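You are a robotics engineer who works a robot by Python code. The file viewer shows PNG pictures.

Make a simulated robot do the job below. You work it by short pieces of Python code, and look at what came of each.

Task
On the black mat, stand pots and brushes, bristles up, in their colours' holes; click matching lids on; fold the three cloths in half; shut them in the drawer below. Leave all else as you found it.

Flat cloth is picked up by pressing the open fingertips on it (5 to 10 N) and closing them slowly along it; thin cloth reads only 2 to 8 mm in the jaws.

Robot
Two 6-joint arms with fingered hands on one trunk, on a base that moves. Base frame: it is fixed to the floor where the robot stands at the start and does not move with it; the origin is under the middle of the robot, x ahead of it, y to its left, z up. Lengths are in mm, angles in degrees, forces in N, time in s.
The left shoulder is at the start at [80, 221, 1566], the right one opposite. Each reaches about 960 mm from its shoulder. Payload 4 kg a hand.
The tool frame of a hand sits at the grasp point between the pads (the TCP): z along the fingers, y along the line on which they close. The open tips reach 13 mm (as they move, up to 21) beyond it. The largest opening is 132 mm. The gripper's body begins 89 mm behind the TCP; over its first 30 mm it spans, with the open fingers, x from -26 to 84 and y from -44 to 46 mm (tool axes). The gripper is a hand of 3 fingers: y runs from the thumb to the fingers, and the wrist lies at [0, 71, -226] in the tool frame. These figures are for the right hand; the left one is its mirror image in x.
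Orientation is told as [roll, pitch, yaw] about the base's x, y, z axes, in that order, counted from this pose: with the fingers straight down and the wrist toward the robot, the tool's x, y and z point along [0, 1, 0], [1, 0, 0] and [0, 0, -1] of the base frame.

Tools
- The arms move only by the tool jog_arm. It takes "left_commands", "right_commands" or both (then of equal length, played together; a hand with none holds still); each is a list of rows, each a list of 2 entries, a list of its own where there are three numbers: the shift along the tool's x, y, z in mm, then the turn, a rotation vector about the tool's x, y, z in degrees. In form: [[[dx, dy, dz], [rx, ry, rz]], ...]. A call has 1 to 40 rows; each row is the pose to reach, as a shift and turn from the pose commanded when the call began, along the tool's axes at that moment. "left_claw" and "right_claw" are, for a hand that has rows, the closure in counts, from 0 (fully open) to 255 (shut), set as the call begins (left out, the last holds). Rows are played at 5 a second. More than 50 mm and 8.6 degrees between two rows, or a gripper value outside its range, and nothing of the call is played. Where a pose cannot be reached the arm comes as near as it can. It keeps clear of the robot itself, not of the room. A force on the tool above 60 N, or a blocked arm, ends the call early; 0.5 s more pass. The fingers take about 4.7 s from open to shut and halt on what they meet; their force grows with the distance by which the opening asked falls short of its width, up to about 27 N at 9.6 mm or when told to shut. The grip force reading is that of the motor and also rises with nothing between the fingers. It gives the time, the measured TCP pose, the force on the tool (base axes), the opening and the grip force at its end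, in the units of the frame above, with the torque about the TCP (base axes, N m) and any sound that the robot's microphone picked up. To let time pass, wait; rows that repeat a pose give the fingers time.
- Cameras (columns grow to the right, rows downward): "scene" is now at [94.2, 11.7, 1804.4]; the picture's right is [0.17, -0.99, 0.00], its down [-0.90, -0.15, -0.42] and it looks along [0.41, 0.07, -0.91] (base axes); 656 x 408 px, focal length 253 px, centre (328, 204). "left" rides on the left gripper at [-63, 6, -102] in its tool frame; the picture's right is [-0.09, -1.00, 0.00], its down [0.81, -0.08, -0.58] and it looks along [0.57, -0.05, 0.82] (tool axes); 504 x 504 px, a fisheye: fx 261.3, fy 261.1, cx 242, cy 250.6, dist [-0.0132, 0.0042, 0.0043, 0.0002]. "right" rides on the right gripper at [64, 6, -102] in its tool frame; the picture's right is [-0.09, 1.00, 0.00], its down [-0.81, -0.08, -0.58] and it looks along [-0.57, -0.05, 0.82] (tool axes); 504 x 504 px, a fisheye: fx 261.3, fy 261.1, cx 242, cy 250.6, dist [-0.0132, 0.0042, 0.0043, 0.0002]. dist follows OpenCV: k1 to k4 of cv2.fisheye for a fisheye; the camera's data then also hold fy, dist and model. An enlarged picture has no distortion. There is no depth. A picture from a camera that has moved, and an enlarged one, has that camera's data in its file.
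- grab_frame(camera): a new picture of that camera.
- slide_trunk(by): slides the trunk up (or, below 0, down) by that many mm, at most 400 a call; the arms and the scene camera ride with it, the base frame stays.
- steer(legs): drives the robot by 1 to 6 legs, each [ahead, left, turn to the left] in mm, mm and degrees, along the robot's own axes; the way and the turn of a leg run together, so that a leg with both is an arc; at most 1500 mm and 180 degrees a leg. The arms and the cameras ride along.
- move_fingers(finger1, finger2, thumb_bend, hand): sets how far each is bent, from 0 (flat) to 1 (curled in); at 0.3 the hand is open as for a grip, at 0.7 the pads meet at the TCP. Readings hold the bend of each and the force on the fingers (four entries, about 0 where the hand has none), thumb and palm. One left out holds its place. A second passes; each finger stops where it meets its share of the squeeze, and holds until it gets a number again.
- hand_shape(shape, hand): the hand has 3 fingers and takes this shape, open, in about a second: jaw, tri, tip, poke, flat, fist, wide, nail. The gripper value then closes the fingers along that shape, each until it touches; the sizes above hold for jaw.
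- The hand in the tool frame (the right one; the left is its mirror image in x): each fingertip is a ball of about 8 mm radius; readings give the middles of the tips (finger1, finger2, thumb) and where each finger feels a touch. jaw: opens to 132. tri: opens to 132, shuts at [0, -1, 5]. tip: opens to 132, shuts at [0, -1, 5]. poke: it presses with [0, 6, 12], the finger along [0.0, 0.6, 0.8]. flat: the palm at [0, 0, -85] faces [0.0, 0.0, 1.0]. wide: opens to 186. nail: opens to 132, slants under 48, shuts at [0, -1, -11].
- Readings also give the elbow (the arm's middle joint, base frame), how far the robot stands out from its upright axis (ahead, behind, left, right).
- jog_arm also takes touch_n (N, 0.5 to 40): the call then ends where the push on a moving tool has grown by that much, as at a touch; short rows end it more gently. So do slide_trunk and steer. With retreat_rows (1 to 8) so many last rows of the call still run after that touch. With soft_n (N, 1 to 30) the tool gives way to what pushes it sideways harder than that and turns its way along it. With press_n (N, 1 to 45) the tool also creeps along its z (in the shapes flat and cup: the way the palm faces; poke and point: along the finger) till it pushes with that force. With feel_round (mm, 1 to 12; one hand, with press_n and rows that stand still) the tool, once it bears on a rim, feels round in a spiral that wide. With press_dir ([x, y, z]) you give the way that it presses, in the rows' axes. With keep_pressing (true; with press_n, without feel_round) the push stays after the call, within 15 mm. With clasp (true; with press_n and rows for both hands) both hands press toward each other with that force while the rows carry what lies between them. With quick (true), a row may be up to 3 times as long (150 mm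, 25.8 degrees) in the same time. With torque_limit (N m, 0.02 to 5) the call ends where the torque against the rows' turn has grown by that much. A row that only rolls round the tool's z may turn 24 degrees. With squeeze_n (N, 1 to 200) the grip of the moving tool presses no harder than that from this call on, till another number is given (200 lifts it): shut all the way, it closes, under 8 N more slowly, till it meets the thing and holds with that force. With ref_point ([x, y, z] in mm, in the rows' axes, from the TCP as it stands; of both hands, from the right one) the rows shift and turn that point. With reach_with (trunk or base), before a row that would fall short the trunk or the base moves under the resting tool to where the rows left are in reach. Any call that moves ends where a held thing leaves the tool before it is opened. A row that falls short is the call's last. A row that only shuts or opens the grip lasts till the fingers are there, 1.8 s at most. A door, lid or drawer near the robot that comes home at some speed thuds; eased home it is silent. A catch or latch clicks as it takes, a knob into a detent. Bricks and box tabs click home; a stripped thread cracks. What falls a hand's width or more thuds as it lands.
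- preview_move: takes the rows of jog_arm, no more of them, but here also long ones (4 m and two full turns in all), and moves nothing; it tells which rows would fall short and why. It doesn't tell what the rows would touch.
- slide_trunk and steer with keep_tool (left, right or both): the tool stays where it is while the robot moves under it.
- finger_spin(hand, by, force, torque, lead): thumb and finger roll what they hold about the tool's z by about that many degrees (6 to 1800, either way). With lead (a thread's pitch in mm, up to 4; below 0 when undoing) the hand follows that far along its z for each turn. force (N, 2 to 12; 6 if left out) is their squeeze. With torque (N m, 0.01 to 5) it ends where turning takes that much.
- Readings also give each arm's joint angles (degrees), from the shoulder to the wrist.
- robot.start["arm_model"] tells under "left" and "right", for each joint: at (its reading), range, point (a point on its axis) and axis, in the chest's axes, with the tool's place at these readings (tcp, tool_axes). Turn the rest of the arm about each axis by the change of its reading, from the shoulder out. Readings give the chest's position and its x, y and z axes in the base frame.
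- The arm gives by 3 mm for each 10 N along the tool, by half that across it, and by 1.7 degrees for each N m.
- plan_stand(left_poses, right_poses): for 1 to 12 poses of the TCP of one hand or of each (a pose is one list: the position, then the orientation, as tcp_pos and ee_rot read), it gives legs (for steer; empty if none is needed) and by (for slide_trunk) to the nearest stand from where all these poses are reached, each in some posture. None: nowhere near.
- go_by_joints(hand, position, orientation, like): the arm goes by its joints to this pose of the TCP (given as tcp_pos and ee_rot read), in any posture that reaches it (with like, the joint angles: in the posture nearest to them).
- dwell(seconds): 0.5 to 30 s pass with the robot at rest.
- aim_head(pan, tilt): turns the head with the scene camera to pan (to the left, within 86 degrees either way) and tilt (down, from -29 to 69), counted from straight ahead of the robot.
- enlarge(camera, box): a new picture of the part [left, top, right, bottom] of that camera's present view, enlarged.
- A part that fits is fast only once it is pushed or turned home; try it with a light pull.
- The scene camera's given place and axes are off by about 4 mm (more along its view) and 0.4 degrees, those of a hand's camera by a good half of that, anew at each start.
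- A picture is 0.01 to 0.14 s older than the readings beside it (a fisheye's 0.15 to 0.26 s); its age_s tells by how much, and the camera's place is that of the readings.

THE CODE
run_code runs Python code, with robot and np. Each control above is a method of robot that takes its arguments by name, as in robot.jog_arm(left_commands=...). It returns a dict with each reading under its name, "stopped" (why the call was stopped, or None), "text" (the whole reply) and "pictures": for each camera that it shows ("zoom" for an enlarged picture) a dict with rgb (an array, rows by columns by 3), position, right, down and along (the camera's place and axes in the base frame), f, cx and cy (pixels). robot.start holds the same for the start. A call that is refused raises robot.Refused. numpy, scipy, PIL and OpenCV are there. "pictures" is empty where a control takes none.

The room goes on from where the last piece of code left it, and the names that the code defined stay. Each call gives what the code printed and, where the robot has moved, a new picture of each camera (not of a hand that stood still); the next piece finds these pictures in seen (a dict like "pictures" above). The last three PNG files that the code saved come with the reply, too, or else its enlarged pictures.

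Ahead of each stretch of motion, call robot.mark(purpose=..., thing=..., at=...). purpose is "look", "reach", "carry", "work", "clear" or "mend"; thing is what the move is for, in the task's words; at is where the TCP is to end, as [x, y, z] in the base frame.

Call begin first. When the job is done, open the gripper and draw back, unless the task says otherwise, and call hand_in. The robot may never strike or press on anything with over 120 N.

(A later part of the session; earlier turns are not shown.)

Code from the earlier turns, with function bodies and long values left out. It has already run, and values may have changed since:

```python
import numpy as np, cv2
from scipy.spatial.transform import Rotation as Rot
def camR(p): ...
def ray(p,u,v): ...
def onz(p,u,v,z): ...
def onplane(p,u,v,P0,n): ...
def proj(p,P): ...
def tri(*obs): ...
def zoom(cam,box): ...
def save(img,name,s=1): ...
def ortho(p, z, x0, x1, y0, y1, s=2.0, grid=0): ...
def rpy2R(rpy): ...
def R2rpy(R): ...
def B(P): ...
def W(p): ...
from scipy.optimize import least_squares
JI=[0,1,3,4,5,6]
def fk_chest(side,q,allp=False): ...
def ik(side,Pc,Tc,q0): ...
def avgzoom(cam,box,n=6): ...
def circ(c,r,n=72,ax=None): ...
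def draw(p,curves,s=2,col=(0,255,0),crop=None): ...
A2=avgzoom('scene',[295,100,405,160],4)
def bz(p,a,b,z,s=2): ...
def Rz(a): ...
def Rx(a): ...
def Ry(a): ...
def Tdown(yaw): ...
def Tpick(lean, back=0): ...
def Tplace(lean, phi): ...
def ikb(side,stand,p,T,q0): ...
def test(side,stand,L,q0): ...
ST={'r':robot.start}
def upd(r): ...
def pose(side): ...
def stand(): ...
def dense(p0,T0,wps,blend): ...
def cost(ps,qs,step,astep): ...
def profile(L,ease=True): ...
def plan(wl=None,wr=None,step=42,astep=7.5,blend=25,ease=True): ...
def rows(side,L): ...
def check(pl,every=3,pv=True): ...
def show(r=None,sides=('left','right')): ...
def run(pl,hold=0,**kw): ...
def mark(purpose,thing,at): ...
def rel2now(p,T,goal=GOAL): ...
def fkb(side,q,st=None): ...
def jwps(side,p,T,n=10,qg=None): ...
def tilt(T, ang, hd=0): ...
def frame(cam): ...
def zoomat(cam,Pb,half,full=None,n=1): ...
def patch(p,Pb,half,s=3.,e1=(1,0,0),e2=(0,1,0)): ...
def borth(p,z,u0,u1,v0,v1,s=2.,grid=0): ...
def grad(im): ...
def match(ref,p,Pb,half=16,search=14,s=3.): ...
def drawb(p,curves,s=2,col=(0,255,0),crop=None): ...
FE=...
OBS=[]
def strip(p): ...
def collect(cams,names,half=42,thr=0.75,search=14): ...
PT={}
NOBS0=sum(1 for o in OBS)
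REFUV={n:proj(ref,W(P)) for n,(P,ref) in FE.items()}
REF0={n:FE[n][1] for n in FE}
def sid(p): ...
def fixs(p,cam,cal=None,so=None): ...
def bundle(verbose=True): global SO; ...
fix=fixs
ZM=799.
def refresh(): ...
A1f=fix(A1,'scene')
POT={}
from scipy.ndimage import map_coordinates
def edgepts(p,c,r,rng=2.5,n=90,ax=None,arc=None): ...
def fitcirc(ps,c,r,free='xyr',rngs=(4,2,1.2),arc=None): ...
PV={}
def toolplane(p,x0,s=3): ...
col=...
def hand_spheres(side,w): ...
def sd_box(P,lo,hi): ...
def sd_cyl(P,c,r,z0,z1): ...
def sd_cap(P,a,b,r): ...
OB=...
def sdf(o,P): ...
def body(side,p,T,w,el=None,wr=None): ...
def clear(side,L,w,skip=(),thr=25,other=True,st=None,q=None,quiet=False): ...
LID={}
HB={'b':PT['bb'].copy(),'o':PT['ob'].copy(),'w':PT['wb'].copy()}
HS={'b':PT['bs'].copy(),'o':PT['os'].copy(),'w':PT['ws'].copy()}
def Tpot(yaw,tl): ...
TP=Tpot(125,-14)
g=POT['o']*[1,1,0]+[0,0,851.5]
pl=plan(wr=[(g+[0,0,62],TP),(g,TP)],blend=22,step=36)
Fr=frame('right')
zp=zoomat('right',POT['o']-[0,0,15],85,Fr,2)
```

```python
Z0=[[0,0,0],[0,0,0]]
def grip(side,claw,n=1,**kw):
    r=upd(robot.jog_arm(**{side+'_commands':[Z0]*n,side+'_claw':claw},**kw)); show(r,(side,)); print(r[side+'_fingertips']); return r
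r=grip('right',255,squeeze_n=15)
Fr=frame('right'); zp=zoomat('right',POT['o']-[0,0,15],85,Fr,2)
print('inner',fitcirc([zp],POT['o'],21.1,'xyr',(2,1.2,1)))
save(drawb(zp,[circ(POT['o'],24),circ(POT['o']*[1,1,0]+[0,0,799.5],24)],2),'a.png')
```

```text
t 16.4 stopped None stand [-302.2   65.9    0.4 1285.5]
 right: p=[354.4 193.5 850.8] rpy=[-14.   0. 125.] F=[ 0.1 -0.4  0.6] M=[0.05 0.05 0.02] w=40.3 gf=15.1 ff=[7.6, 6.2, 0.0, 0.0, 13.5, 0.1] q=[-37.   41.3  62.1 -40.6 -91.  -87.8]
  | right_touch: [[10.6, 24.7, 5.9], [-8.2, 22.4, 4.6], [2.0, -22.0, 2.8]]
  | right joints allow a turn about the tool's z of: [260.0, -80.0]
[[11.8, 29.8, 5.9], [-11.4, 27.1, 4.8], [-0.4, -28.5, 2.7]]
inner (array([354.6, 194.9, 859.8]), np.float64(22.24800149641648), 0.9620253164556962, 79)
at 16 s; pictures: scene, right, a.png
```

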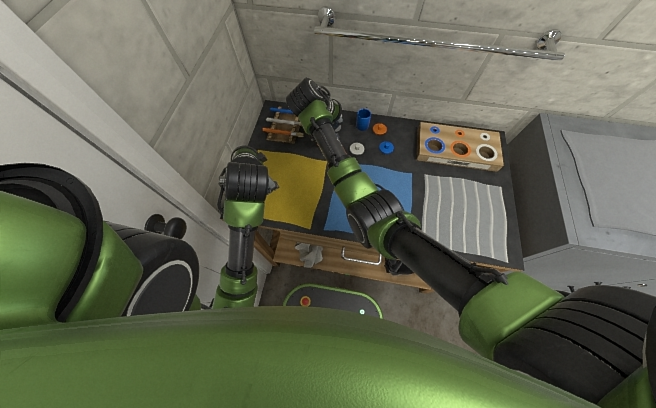

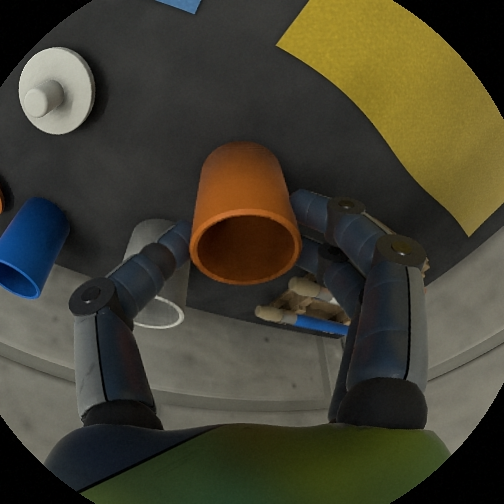

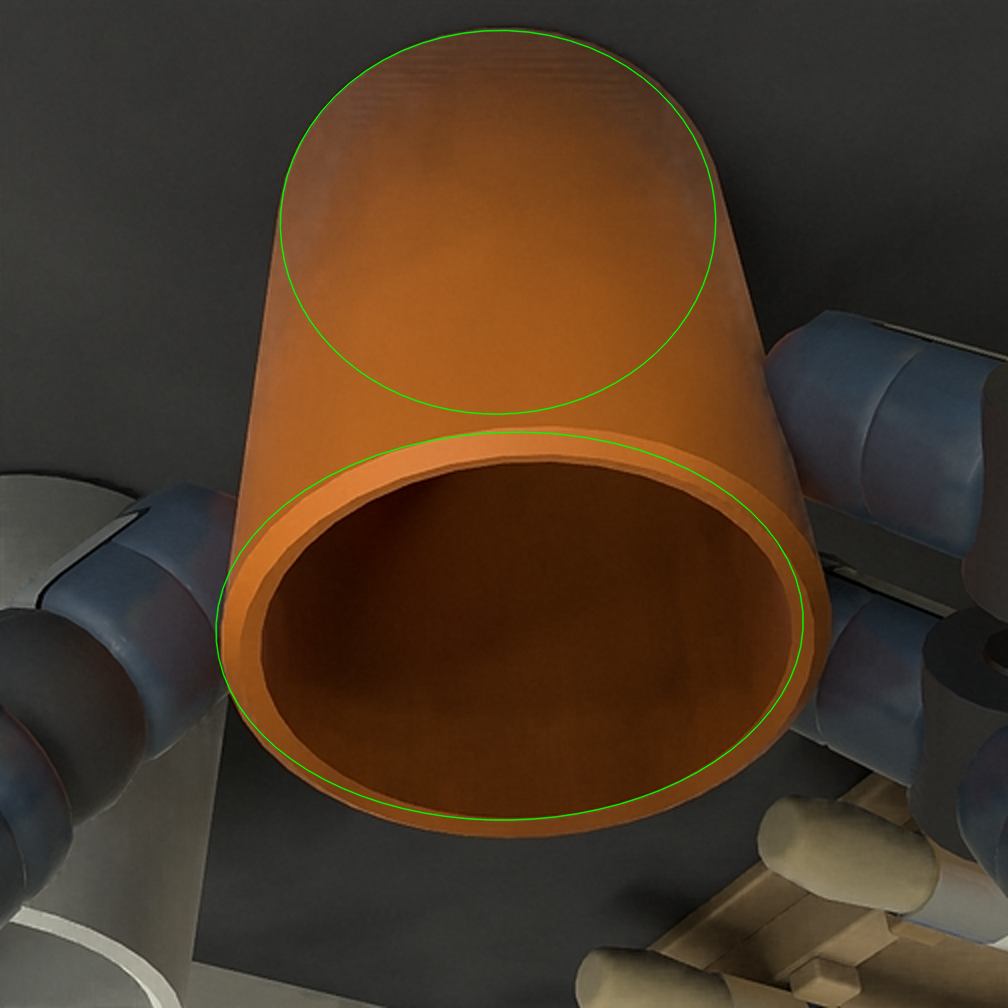

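```python
fit=r'''
def axis_of(t): return Rot.from_rotvec(np.radians([t[0],t[1],0])).as_matrix()
def model_pts(x,model,Rb=np.eye(3)):
    R=axis_of(x[3:5])@Rb; out=[]
    for m in model:
        P=x[:3]+m['P']@R.T; N=m['N']@R.T; out.append((P,N))
    return out
def mcirc(dz,r,a0=0,a1=360,n=None):
    a=np.radians(np.linspace(a0,a1,n or max(6,int(abs(a1-a0)/4)))); N=np.stack([np.cos(a),np.sin(a),0*a],1)
    return dict(P=N*r+[0,0,dz],N=N)
def msil(x,p,z0,z1,r,Rb=np.eye(3),n=14):
    R=axis_of(x[3:5])@Rb; c=R.T@(B(p['position'])-x[:3]); d=np.hypot(c[0],c[1]); a=np.arctan2(c[1],c[0]); b=np.arccos(min(1,r/d)); out=[]
    for sg in (1,-1):
        N=np.tile([np.cos(a+sg*b),np.sin(a+sg*b),0],(n,1)); out.append(dict(P=N*r+np.linspace(z0,z1,n)[:,None]*[0,0,1],N=N))
    return out
def camaz(x,p): c=B(p['position'])-x[:3]; return np.degrees(np.arctan2(c[1],c[0]))
def fitmodel(views,x0,free=(0,1,2,3,4),rngs=(3,1.5,0.8),prior=None,Rb=np.eye(3),verbose=True):
    # views: list of (picture, function(x,p)->model)
    x=np.array(x0,float); free=list(free)
    imgs=[cv2.GaussianBlur(p['rgb'].astype(np.float32),(0,0),0.8) for p,_ in views]
    for rng in rngs:
        data=[]
        for (p,mf),img in zip(views,imgs):
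            M=mf(x,p); P0=np.vstack([m['P'] for m in M]); N0=np.vstack([m['N'] for m in M]); R=axis_of(x[3:5])@Rb
            P=x[:3]+P0@R.T; N=N0@R.T; uv=proj(p,W(P))
            # image normal from the model tangent
            tg=np.vstack([np.gradient(proj(p,W(x[:3]+m['P']@R.T)),axis=0) for m in M]); nn=np.stack([tg[:,1],-tg[:,0]],1); nn/=np.linalg.norm(nn,axis=1)[:,None]+1e-9
            sc=p['f']/np.linalg.norm(W(P)-p['position'],axis=1); ts=np.linspace(-1,1,41); keep=[];tgt=[];gs=[]
            for i in range(len(P)):
                s=uv[i]+ts[:,None]*nn[i]*max(rng*sc[i],2.5)-0.5
                if s.min()<1 or s[:,0].max()>img.shape[1]-2 or s[:,1].max()>img.shape[0]-2: continue
                def sm(q): return np.stack([map_coordinates(img[...,ch],[q[:,1],q[:,0]],order=1) for ch in range(3)],1)
                g=np.linalg.norm(sm(s+nn[i])-sm(s-nn[i]),axis=1); j=g.argmax()
                if 0<j<40 and g[j]>5: keep.append(i); tgt.append(s[j]+0.5); gs.append(g[j])
            if keep: data.append((p,P0[keep],np.array(tgt),nn[keep],sc[keep]))
        def res(y):
            xx=x.copy(); xx[free]=y; R=axis_of(xx[3:5])@Rb
            o=[(((proj(p,W(xx[:3]+P0@R.T))-t)*n).sum(1)/sc) for p,P0,t,n,sc in data]
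            if prior is not None: o.append((xx-np.array(x0))[free]/np.array(prior)[free]*0.3)
            return np.concatenate(o)
        s=least_squares(res,x[free],loss='cauchy',f_scale=0.2); x[free]=s.x
    if verbose: print(' fit',np.array2string(x,precision=2),'inl',round(float(np.mean(np.abs(s.fun)<0.3)),2),len(s.fun))
    return x
def drawfit(p,x,mf,s=1.5,Rb=np.eye(3)): return drawb(p,[P for P,N in model_pts(x,mf(x,p),Rb)],s)
def m_pot(x,p):
    a=camaz(x,p); return [mcirc(0,24),mcirc(-60,24,a-55,a+55)]+msil(x,p,-55,-25,24)
'''
open('fit.py','w').write(fit); exec(fit)
xp=fitmodel([(zp,m_pot)],[354,194,861,0,0])
save(drawfit(zp,xp,m_pot,2),'a.png')
n0=len(OBS); collect(('right',),['yFR','bFL'],half=50,thr=0.85,search=6)
print(Fr['age_s'],zp['age_s'])
```

```text
fit [353.72 193.71 862.55  -1.24   1.34] inl 0.77 140
right yFR [-0.8  0.5] 0.93 
right bFL [-0.7 -0.2] 0.58 x
0.235 0.235
at 16 s; pictures: a.png
```

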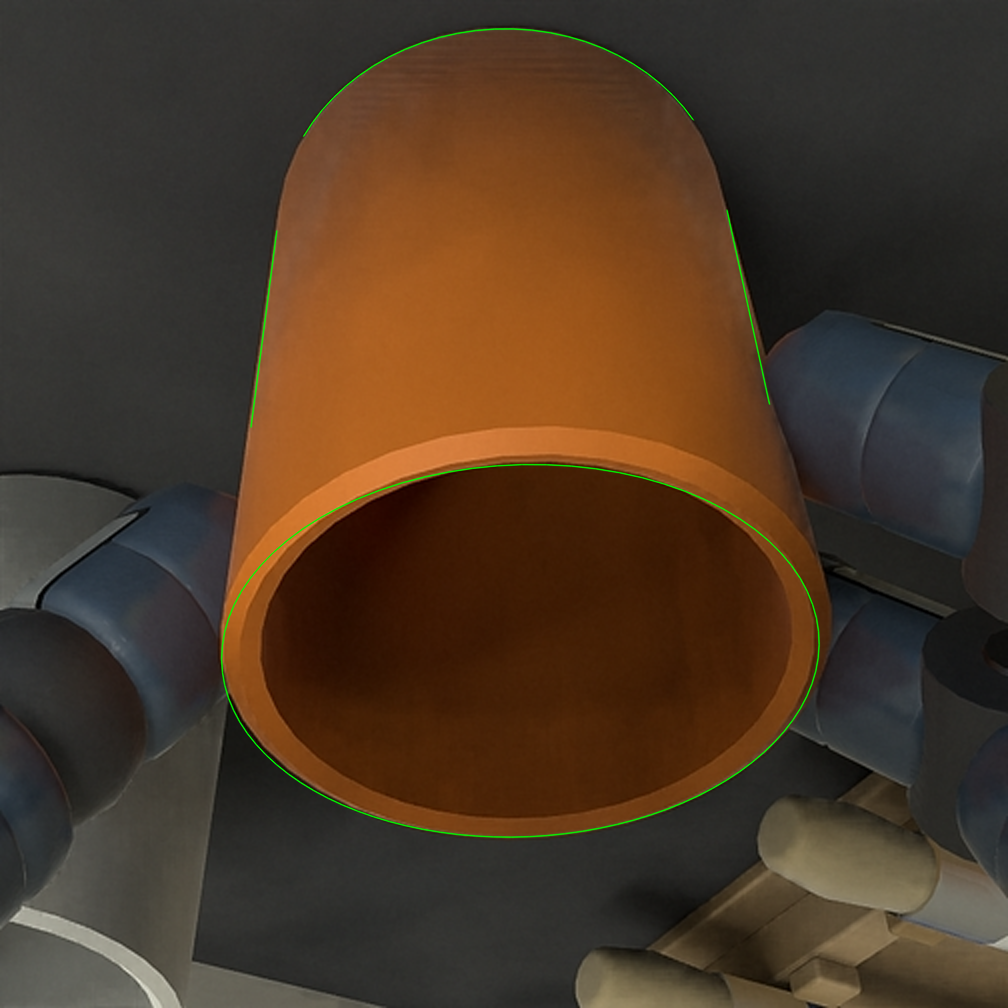

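```python
def m_pot(x,p):
    a=camaz(x,p); return [mcirc(0,24),mcirc(0,21,a+100,a+260),mcirc(-60,24,a-55,a+55)]+msil(x,p,-55,-25,24)
xp=fitmodel([(zp,m_pot)],[353.0,193.8,861.5,0,0],rngs=(1.4,1,0.6,0.6))
save(drawfit(zp,xp,m_pot,2),'a.png')
```

```text
fit [353.63 194.15 862.33  -1.71   1.15] inl 0.87 168
at 16 s; pictures: a.png
```

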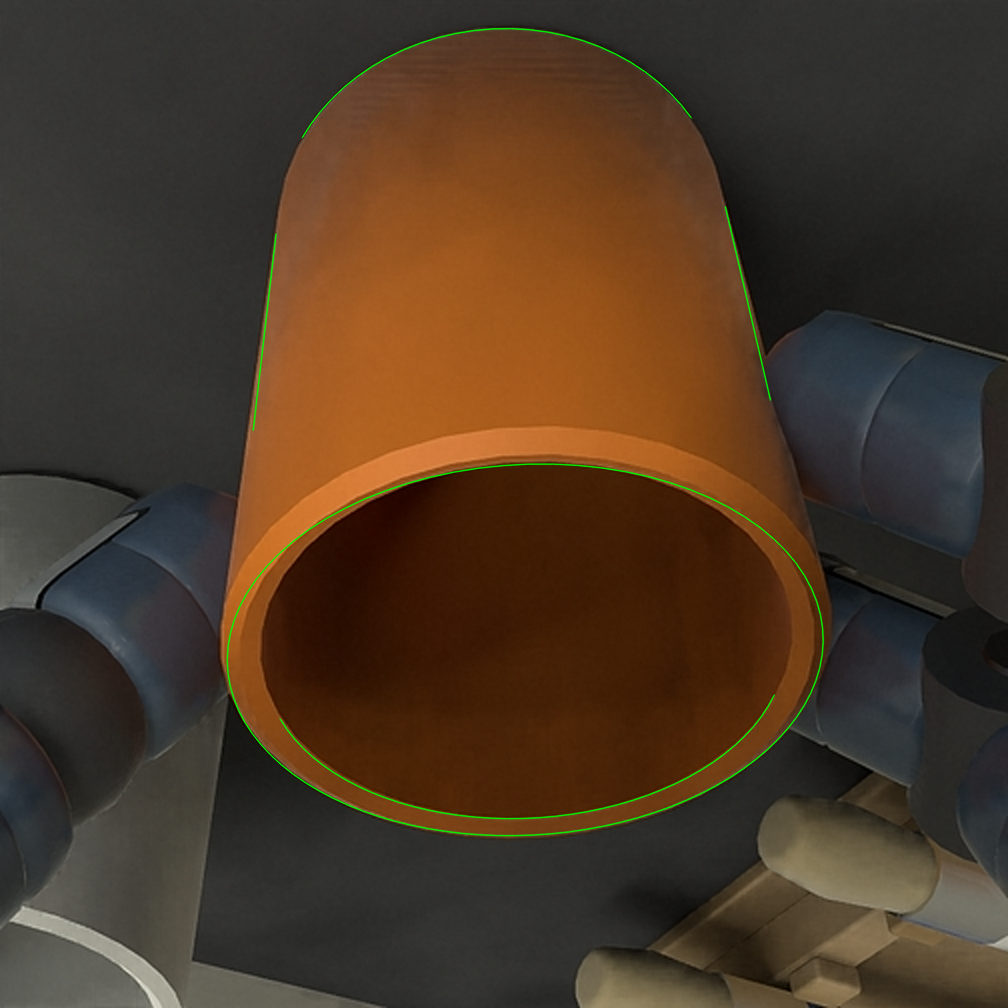

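```python
def seed(p,pts,z,s=2):
    X=np.array([bz(p,a,b,z,s)[:2] for a,b in pts]); r_=least_squares(lambda x:np.linalg.norm(X-x[:2],axis=1)-x[2],[*X.mean(0),20]); return r_.x,np.abs(r_.fun).max()
rim=[(540,427),(510,837),(221,640),(831,620),(300,497),(760,497)]
for z in (860,862,864): print(z,seed(zp,rim,z))
for z in (860,862,864):
    c,r_,inl,n=fitcirc([zp],[*seed(zp,rim,z)[0][:2],z],seed(zp,rim,z)[0][2],'xyr',(0.8,0.6)); print(c,r_,inl)
    print(' inner',fitcirc([zp],c,r_-3.1,'xyr',(0.8,0.6)))
bot=[(505,26),(400,45),(620,52),(320,110),(690,112)]
for z in (799.5,802): print(z,seed(zp,bot,z))
```

```text
860 (array([354.5, 194.7,  25.4]), np.float64(0.37440124734540703))
862 (array([352.5, 193.4,  24.7]), np.float64(0.3644367101855721))
864 (array([350.5, 192.2,  24. ]), np.float64(0.35447217324389513))
[354.4 194.8 860. ] 25.433675418289813 1.0
 inner (array([354.4, 195. , 860. ]), np.float64(22.327969009101484), 1.0, 57)
[352.4 193.5 862. ] 24.76475195245794 1.0
 inner (array([352.4, 193.6, 862. ]), np.float64(21.626027461558348), 1.0, 52)
[350.5 192.2 864. ] 24.06682030803819 1.0
 inner (array([350.4, 192.2, 864. ]), np.float64(20.934407241159423), 1.0, 52)
799.5 (array([354. , 193.5,  24.7]), np.float64(0.1876774458703494))
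802 (array([352.7, 192.7,  24.2]), np.float64(0.18421852672334893))
at 16 s; pictures: none, as the robot has not moved
```

```python
p0,T0=pose('right')
hov=np.array([HB['o'][0]+2.0,HB['o'][1]+0.5,893.5])
pl=plan(wr=[(p0+[0,-8,55],TP),(hov+[0,25,14],TP),(hov,TP)],blend=22,step=44)
clear('right',pl['right'],45,skip=['poto'])
mark('carry','orange pot',hov)
r=run(pl,hold=1)
Fr=frame('right'); p1,T1=pose('right')
zp=zoomat('right',p1+[0,0,-25],100,Fr,2); save(zp,'a.png',2)
```

```text
right n=13 ikerr=0.0 qmin=[ -37.   28.   65.  -41.  -97. -134.] qmax=[ 10.  42.  95. -19. -82. -90.] dq=7 {}
t 20.2 stopped None stand [-302.1   64.3    0.4 1285.5]
 right: p=[ 382.5 -272.4  894. ] rpy=[-14.   0. 125.] F=[ 0.1 -0.6 -0.2] M=[0.1  0.03 0.03] w=39.9 gf=14.6 ff=[8.6, 5.3, 0.1, 0.0, 13.3, 0.1] q=[  10.1   28.5   91.9  -19.2  -82.5 -133.7]
  | right_touch: [[9.5, 25.1, 5.1], [-7.7, 20.4, 4.1], [1.4, -21.2, 2.9]]
  | right joints allow a turn about the tool's z of: [60.0, -30.0]
at 20 s; pictures: scene, right, a.png
```

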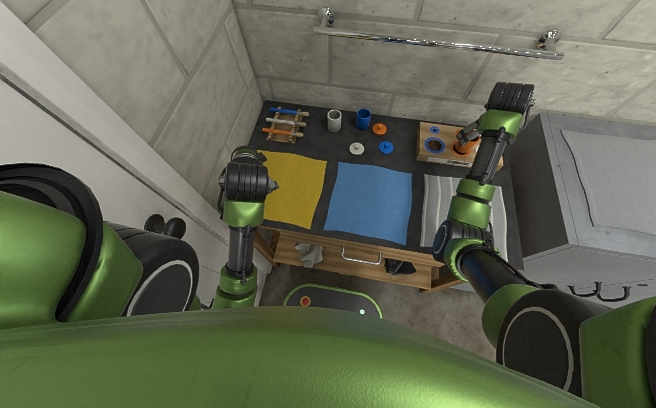

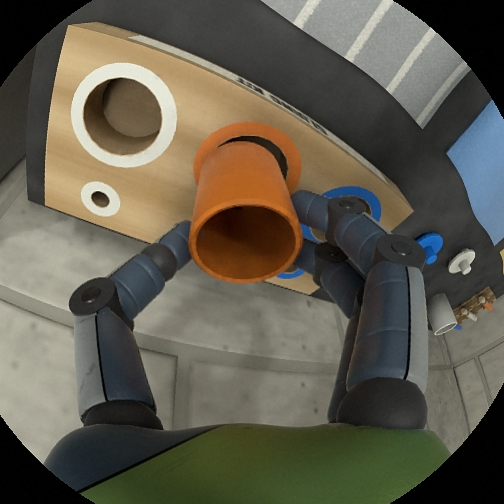

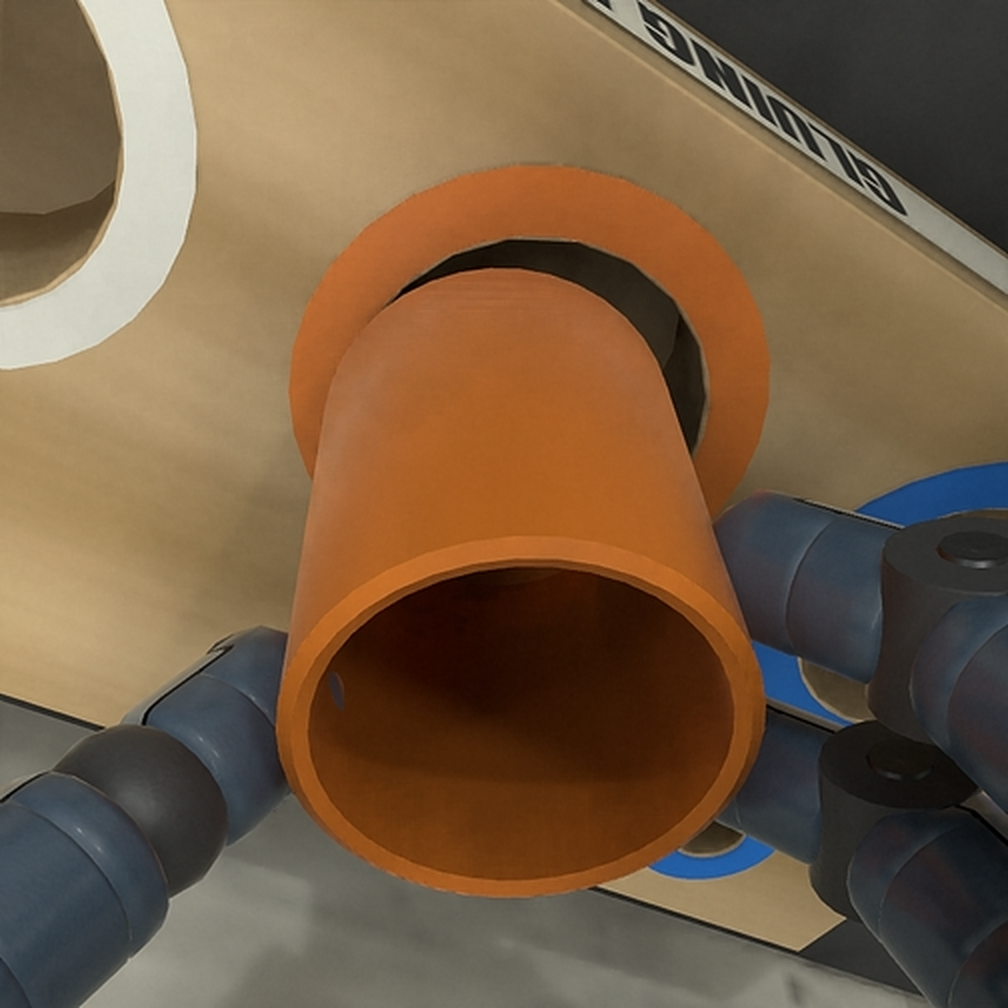

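```python
Fs=frame('scene'); zsn=zoomat('scene',p1+[0,0,-25],55,Fs,3); save(zsn,'b.png',2)
zw=zoomat('right',HB['w'],75,Fr,2); zws=zoomat('right',HS['w'],42,Fr,2)
print('white big',fitcirc([zw],HB['w'],34.3,'xyr',(3,1.2,.8)))
print('white small',fitcirc([zws],HS['w'],16,'xyr',(3,1.2,.8)))
print('orange big',fitcirc([zp],HB['o'],34.3,'xyr',(3,1.2,.8),arc=lambda e:e@[-.8,-.56,0]>-0.2))
print('scene blue big',fitcirc([zsn],HB['b'],34.3,'xyr',(3,1.2,.8)))
def m_pot(x,p):
    a=camaz(x,p); return [mcirc(0,21),mcirc(-60,24,a-55,a+55)]+msil(x,p,-55,-25,24)
x0=np.r_[p1+[-2.5,-0.5,11.5],0,0]
xp=fitmodel([(zp,m_pot)],x0,rngs=(2.5,1.2,0.6,0.6))
save(drawfit(zp,xp,m_pot,2),'a.png'); print('bottom',xp[:3]+axis_of(xp[3:])@[0,0,-60])
```

```text
white big (array([ 381.2, -354.8,  835.3]), np.float64(34.84301535095004), 1.0, 90)
white small (array([ 449.7, -355.1,  835.5]), np.float64(16.70877169383597), 1.0, 90)
orange big (array([ 380.9, -272.6,  835.4]), np.float64(34.30347753898358), 0.90625, 32)
scene blue big (array([ 381.1, -187.7,  835.4]), np.float64(34.29296324570422), 1.0, 89)
 fit [ 376.42 -274.74  906.04    1.31   -4.99] inl 1.0 145
bottom [ 381.6 -273.4  846.3]
at 20 s; pictures: b.png, a.png
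```

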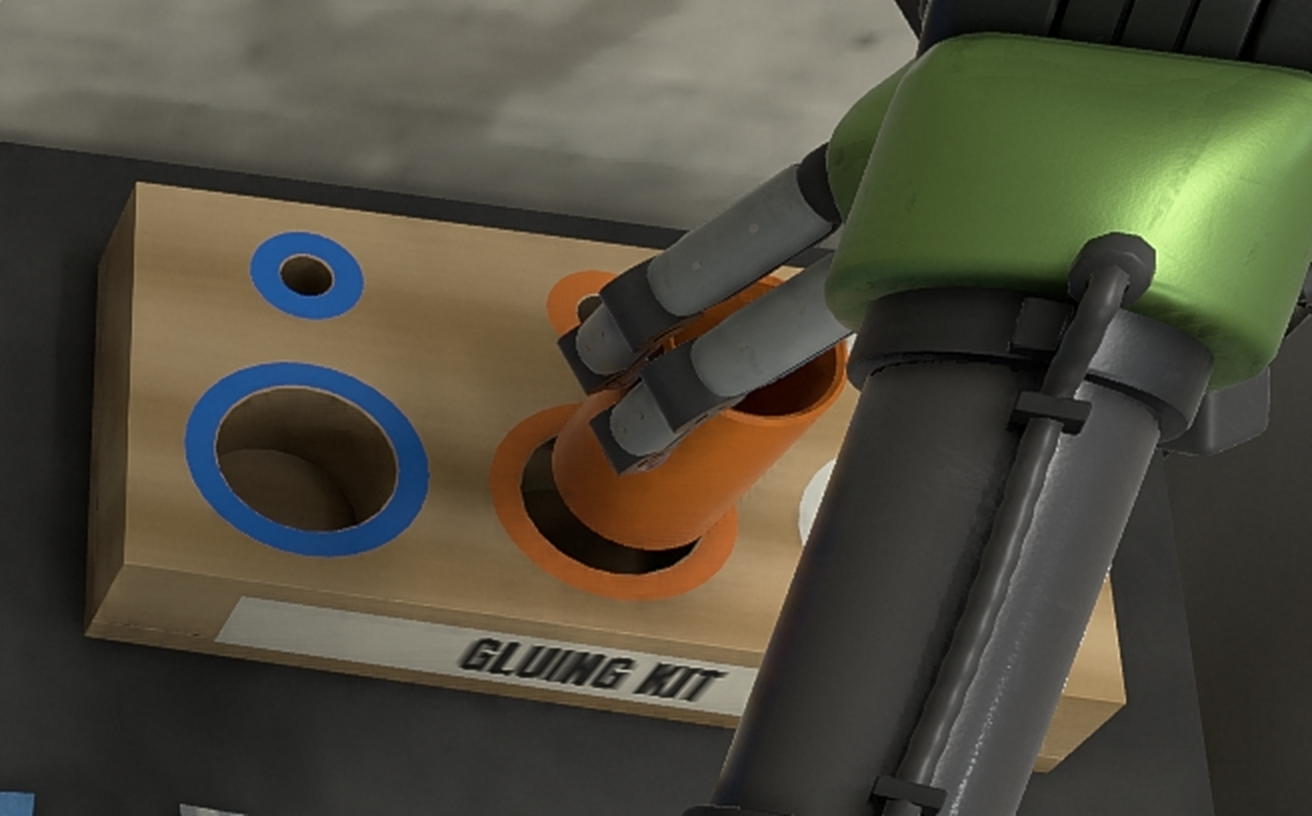

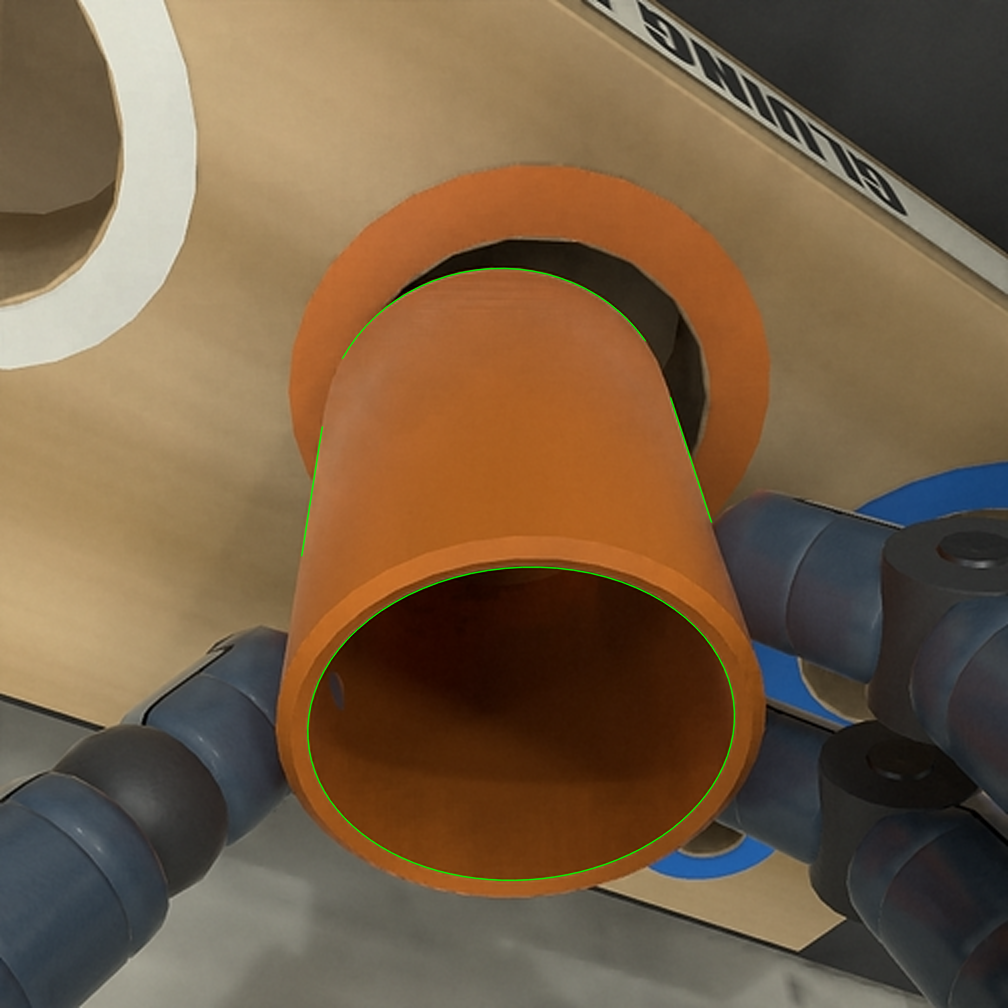

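```python
a=borth(Fr,835.4,310,490,-430,-120,3,20); b=borth(zp,835.4,310,490,-430,-120,3,20); c=borth(fix(A2,'scene'),835.4,310,490,-430,-120,3,20); d=borth(zw,835.4,310,490,-430,-120,3,20)
save(np.vstack([np.hstack([a,b]),np.hstack([c,d])]),'a.png')
for p in (Fr,zp,zw): print({k:(np.round(v,4).tolist() if isinstance(v,np.ndarray) else v) for k,v in p['raw'].items() if k not in('Rbase','rgb')})
```

```text
{'position': [908.1, -41.0, 977.8], 'right': [-0.6716, 0.7405, 0.0235], 'down': [0.4973, 0.4272, 0.7551], 'along': [0.5491, 0.5188, -0.6552], 'f': 261.3, 'cx': 242.0, 'cy': 250.6, 'fy': 261.1, 'dist': [-0.0132, 0.0042, 0.0043, 0.0002], 'model': 'fisheye', 'age_s': 0.246}
{'position': [908.1, -41.0, 977.8], 'right': [-0.6716, 0.7405, 0.0235], 'down': [0.4973, 0.4272, 0.7551], 'along': [0.5491, 0.5188, -0.6552], 'f': 549.0, 'cx': 251.8, 'cy': 378.9, 'age_s': 0.246}
{'position': [908.1, -41.0, 977.8], 'right': [-0.6716, 0.7405, 0.0235], 'down': [0.4973, 0.4272, 0.7551], 'along': [0.5491, 0.5188, -0.6552], 'f': 260.5, 'cx': 558.5, 'cy': 558.5, 'age_s': 0.246}
at 20 s; pictures: a.png
```

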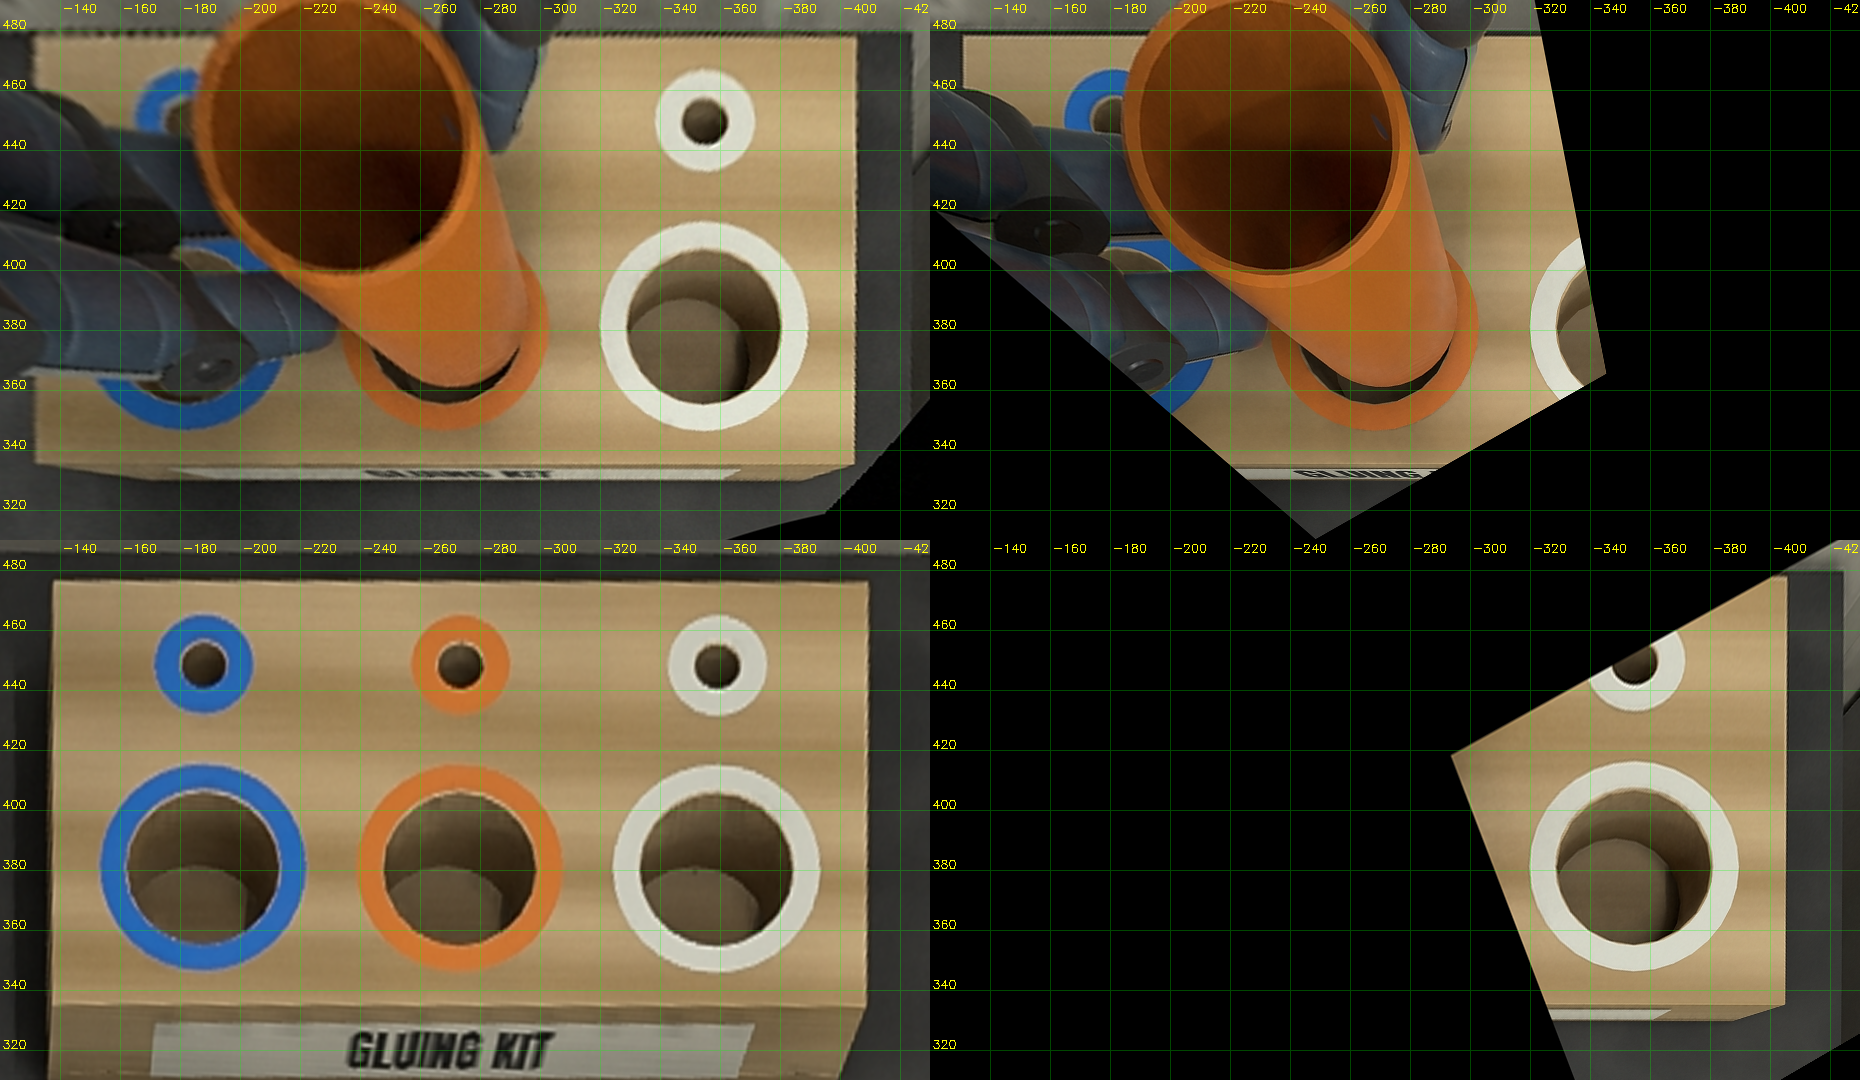

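```python
OBS_all=list(OBS); print(NOBS0,len(OBS),[(o[0],o[1]['cam']) for o in OBS[NOBS0-3:]])
keep=OBS[:NOBS0-1]+OBS[-1:]
OBS[:]=keep
collect(('scene',),FE.keys(),half=50,thr=0.88,search=7)
collect(('right',),['wb','ws','sFL','bFR'],half=70,thr=0.8,search=8)
bundle()
```

```text
69 87 [('ob', 'right'), ('wb', 'right'), ('yFR', 'scene'), ('bFR', 'scene'), ('sFL', 'scene'), ('sFR', 'scene'), ('sNR', 'scene'), ('bs', 'scene'), ('os', 'scene'), ('ws', 'scene'), ('bb', 'scene'), ('ob', 'scene'), ('wb', 'scene'), ('yFL', 'left'), ('yFR', 'left'), ('yFR', 'right'), ('bFL', 'right'), ('bFR', 'right'), ('sFL', 'right'), ('yFR', 'right'), ('yFR', 'right')]
scene yFL [0.2 0.7] 0.62 x
scene yFR [0.2 0.6] 0.96 
scene bFL [0.2 0.4] 0.96 
scene bFR [ 0.1 -0.1] 0.95 
scene bNR [0.6 0.3] 0.88 
scene sFL [ 0.1 -0.2] 0.96 
scene sFR [-0.  -0.2] 0.93 
scene sNR [3.5 0.1] 0.54 x
scene bs [ 0.4 -0. ] 0.96 
scene os [0.5 0. ] 0.27 x
scene bb [0.4 0. ] 0.93 
scene ob [0.2 0. ] 0.53 x
scene wb [-6.7  6.7] 0.11 x
right wb [0.7 4. ] 0.83 
right ws [1.6 4.2] 0.92 
right sFL [-1.   6.6] 0.89 
right bFR [-1.3  6.8] 0.84 
scene [  1.82  -0.82 -10.41   0.16  -0.25   0.07]
left [ 0.67 -0.17  2.13 -0.09  0.37 -0.05]
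right [-1.21 -1.43 -1.62 -0.08  0.11 -0.29]
SO [ 0.45 -0.21 -0.01] rms 0.37042825097542587 max 1.3034274855515042 81
[('yFR', 'right', np.int64(68), np.float64(1.3)), ('yFR', 'right', np.int64(57), np.float64(1.1)), ('yFL', 'left', np.int64(51), np.float64(0.8)), ('sFL', 'right', np.int64(79), np.float64(0.6)), ('yFR', 'right', np.int64(26), np.float64(0.6)), ('sFL', 'right', np.int64(61), np.float64(0.6))]
yFL [279.4 416.4 806.2]
yFR [276.7 166.9 803.5]
yNL [ 27.9 423.3 803.9]
bFL [279.9 127.  804.3]
bFR [ 277.1 -122.2  804. ]
bNR [  24.1 -115.2  802.3]
sFL [ 280.5 -162.8  803.9]
sFR [ 276.3 -411.8  803. ]
sNR [  25.4 -405.4  800.5]
bs [ 445.8 -184.3  838.7]
os [ 445.8 -269.4  838.2]
ws [ 445.7 -353.7  838.6]
bb [ 379.2 -184.7  838.3]
ob [ 378.8 -269.4  838.2]
wb [ 378.7 -354.1  838.4]
at 20 s; pictures: 218_zoom.png, 219_zoom.png, 220_zoom.png
```

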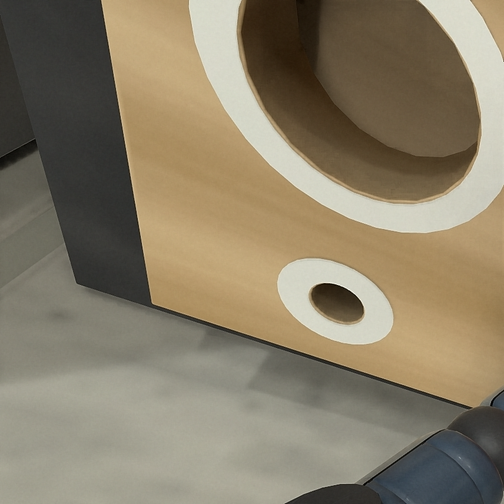

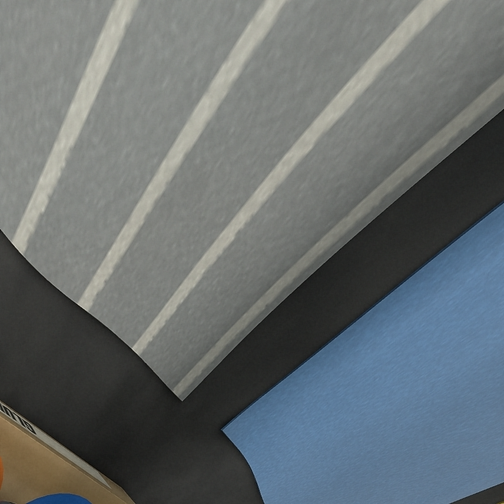

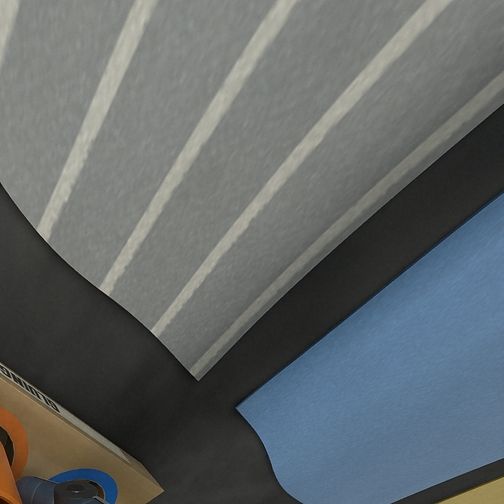

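```python
ZM=802.5; ZH=838.3
def refresh():
    for n in FE:
        ref=fix(REF0[n],REF0[n]['cam']); z=ZH if n in('bs','os','ws','bb','ob','wb') else 804
        FE[n]=(tuple(B(onz(ref,*REFUV[n],z))),ref)
refresh()
HB={'b':PT['bb'].copy(),'o':PT['ob'].copy(),'w':PT['wb'].copy()}; HS={'b':PT['bs'].copy(),'o':PT['os'].copy(),'w':PT['ws'].copy()}
OB['mat']=('box',(3,-450,775),(520,456,803)); OB['holder']=('box',(333,-405,799),(474,-134,838.5)); OB['wall']=('box',(524,-2000,0),(700,1000,2500)); OB['rail']=('cap',(459,235,1125),(459,-390,1125),9)
zp=fix(zp,'right'); zw=fix(zw,'right'); zsn=fix(zsn,'scene')
print('white big',fitcirc([zw],HB['w'],34,'xyr',(3,1.2,.8)))
def m_ring(x,p):
    a=camaz(x,p); return [mcirc(0,34,a-100,a+100)]
xr=fitmodel([(zp,m_ring)],np.r_[HB['o'][:2],ZH,0,0],free=(0,1),rngs=(3,1.5,.8))
xr2=fitmodel([(zsn,m_ring)],np.r_[HB['o'][:2],ZH,0,0],free=(0,1),rngs=(3,1.5,.8))
xp=fitmodel([(zp,m_pot)],xp,rngs=(2,1.2,0.6,0.6)); bot=xp[:3]+axis_of(xp[3:])@[0,0,-60]; print('bottom',bot)
def m_potb(x,p):
    a=camaz(x,p); return [mcirc(-60,24,a-70,a+70)]
save(drawb(zp,[P for P,N in model_pts(xp,m_pot(xp,zp))]+[circ(xr[:3],34),circ(xr[:3],25)],1.5),'a.png')
save(drawb(zsn,[P for P,N in model_pts(xp,m_pot(xp,zsn))]+[circ(xr[:3],34),circ(xr[:3],25)],2),'b.png')
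```

```text
white big (array([ 379.1, -353.8,  838.4]), np.float64(33.93178382490569), 1.0, 90)
 fit [ 379.15 -269.28  838.3     0.      0.  ] inl 1.0 50
 fit [ 378.85 -269.45  838.3     0.      0.  ] inl 0.96 50
 fit [ 376.   -274.89  905.59    1.45   -4.95] inl 1.0 145
bottom [ 381.2 -273.4  845.8]
at 20 s; pictures: a.png, b.png
```

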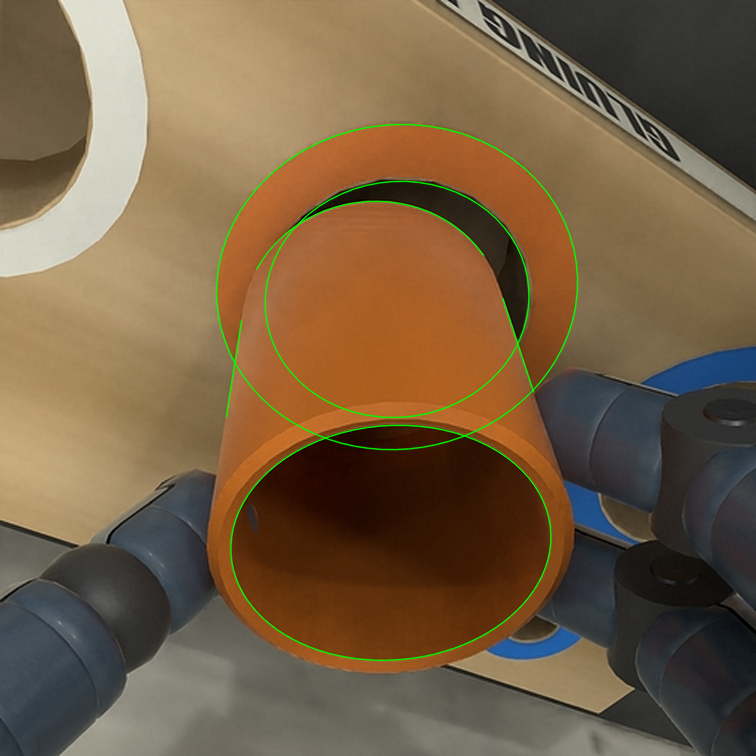

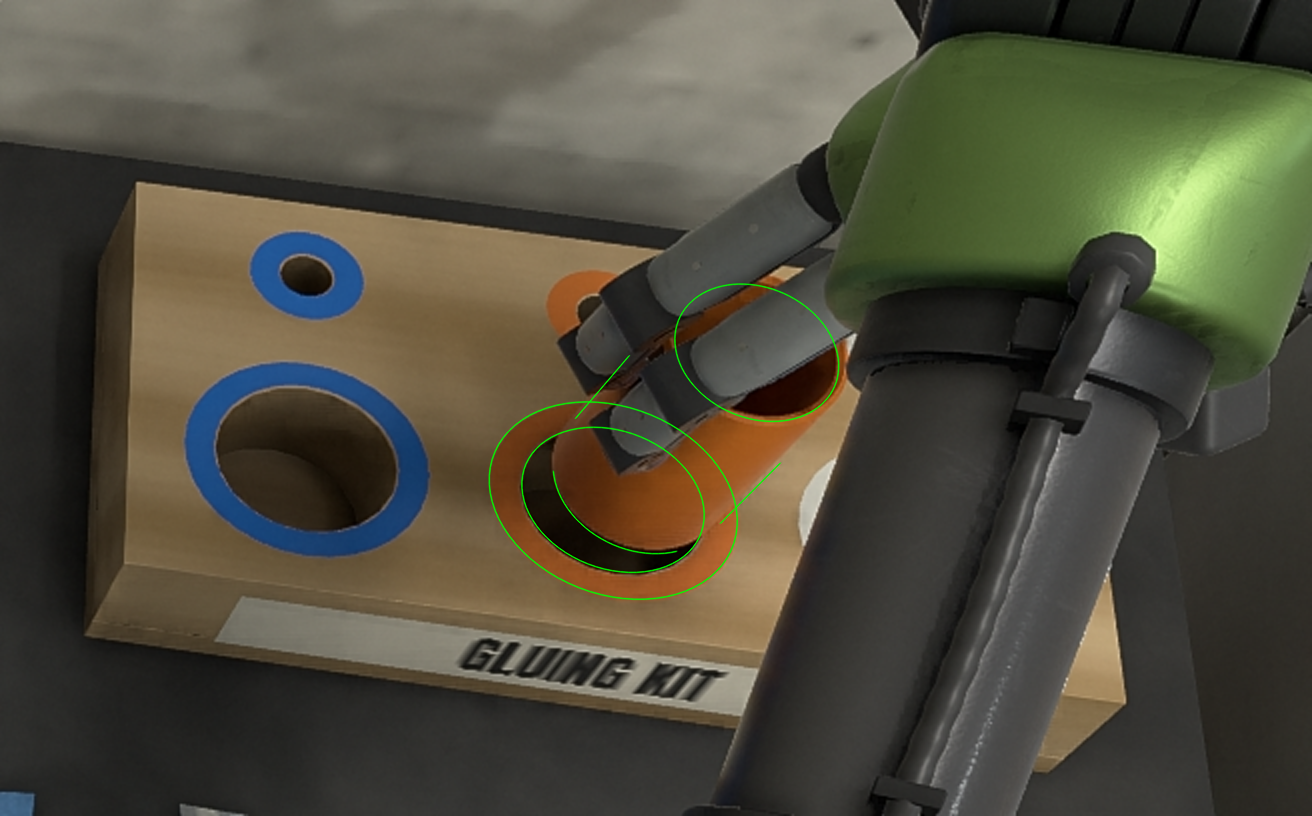

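```python
def m_pot_s(x,p):
    a=camaz(x,p); return [mcirc(-60,24,a-75,a+60),mcirc(0,21,a+15,a+110)]+msil(x,p,-50,-12,24)[:1]
xq=fitmodel([(zp,m_pot),(zsn,m_pot_s)],xp+[0.7,0.4,0.5,0,0.7],rngs=(2,1.2,0.8,0.6)); print('bottom',xq[:3]+axis_of(xq[3:])@[0,0,-60])
xs=fitmodel([(zsn,m_pot_s)],xq,free=(0,1,3,4),rngs=(1.5,1,0.8)); print('bottom',xs[:3]+axis_of(xs[3:])@[0,0,-60])
save(drawfit(zsn,xs,m_pot_s,2)[150:650,400:950],'b.png',2)
```

```text
fit [ 376.05 -274.87  905.57    1.45   -4.94] inl 0.72 211
bottom [ 381.2 -273.4  845.8]
 fit [ 377.43 -274.41  905.57    1.23   -4.79] inl 0.91 70
bottom [ 382.4 -273.1  845.8]
at 20 s; pictures: b.png
```

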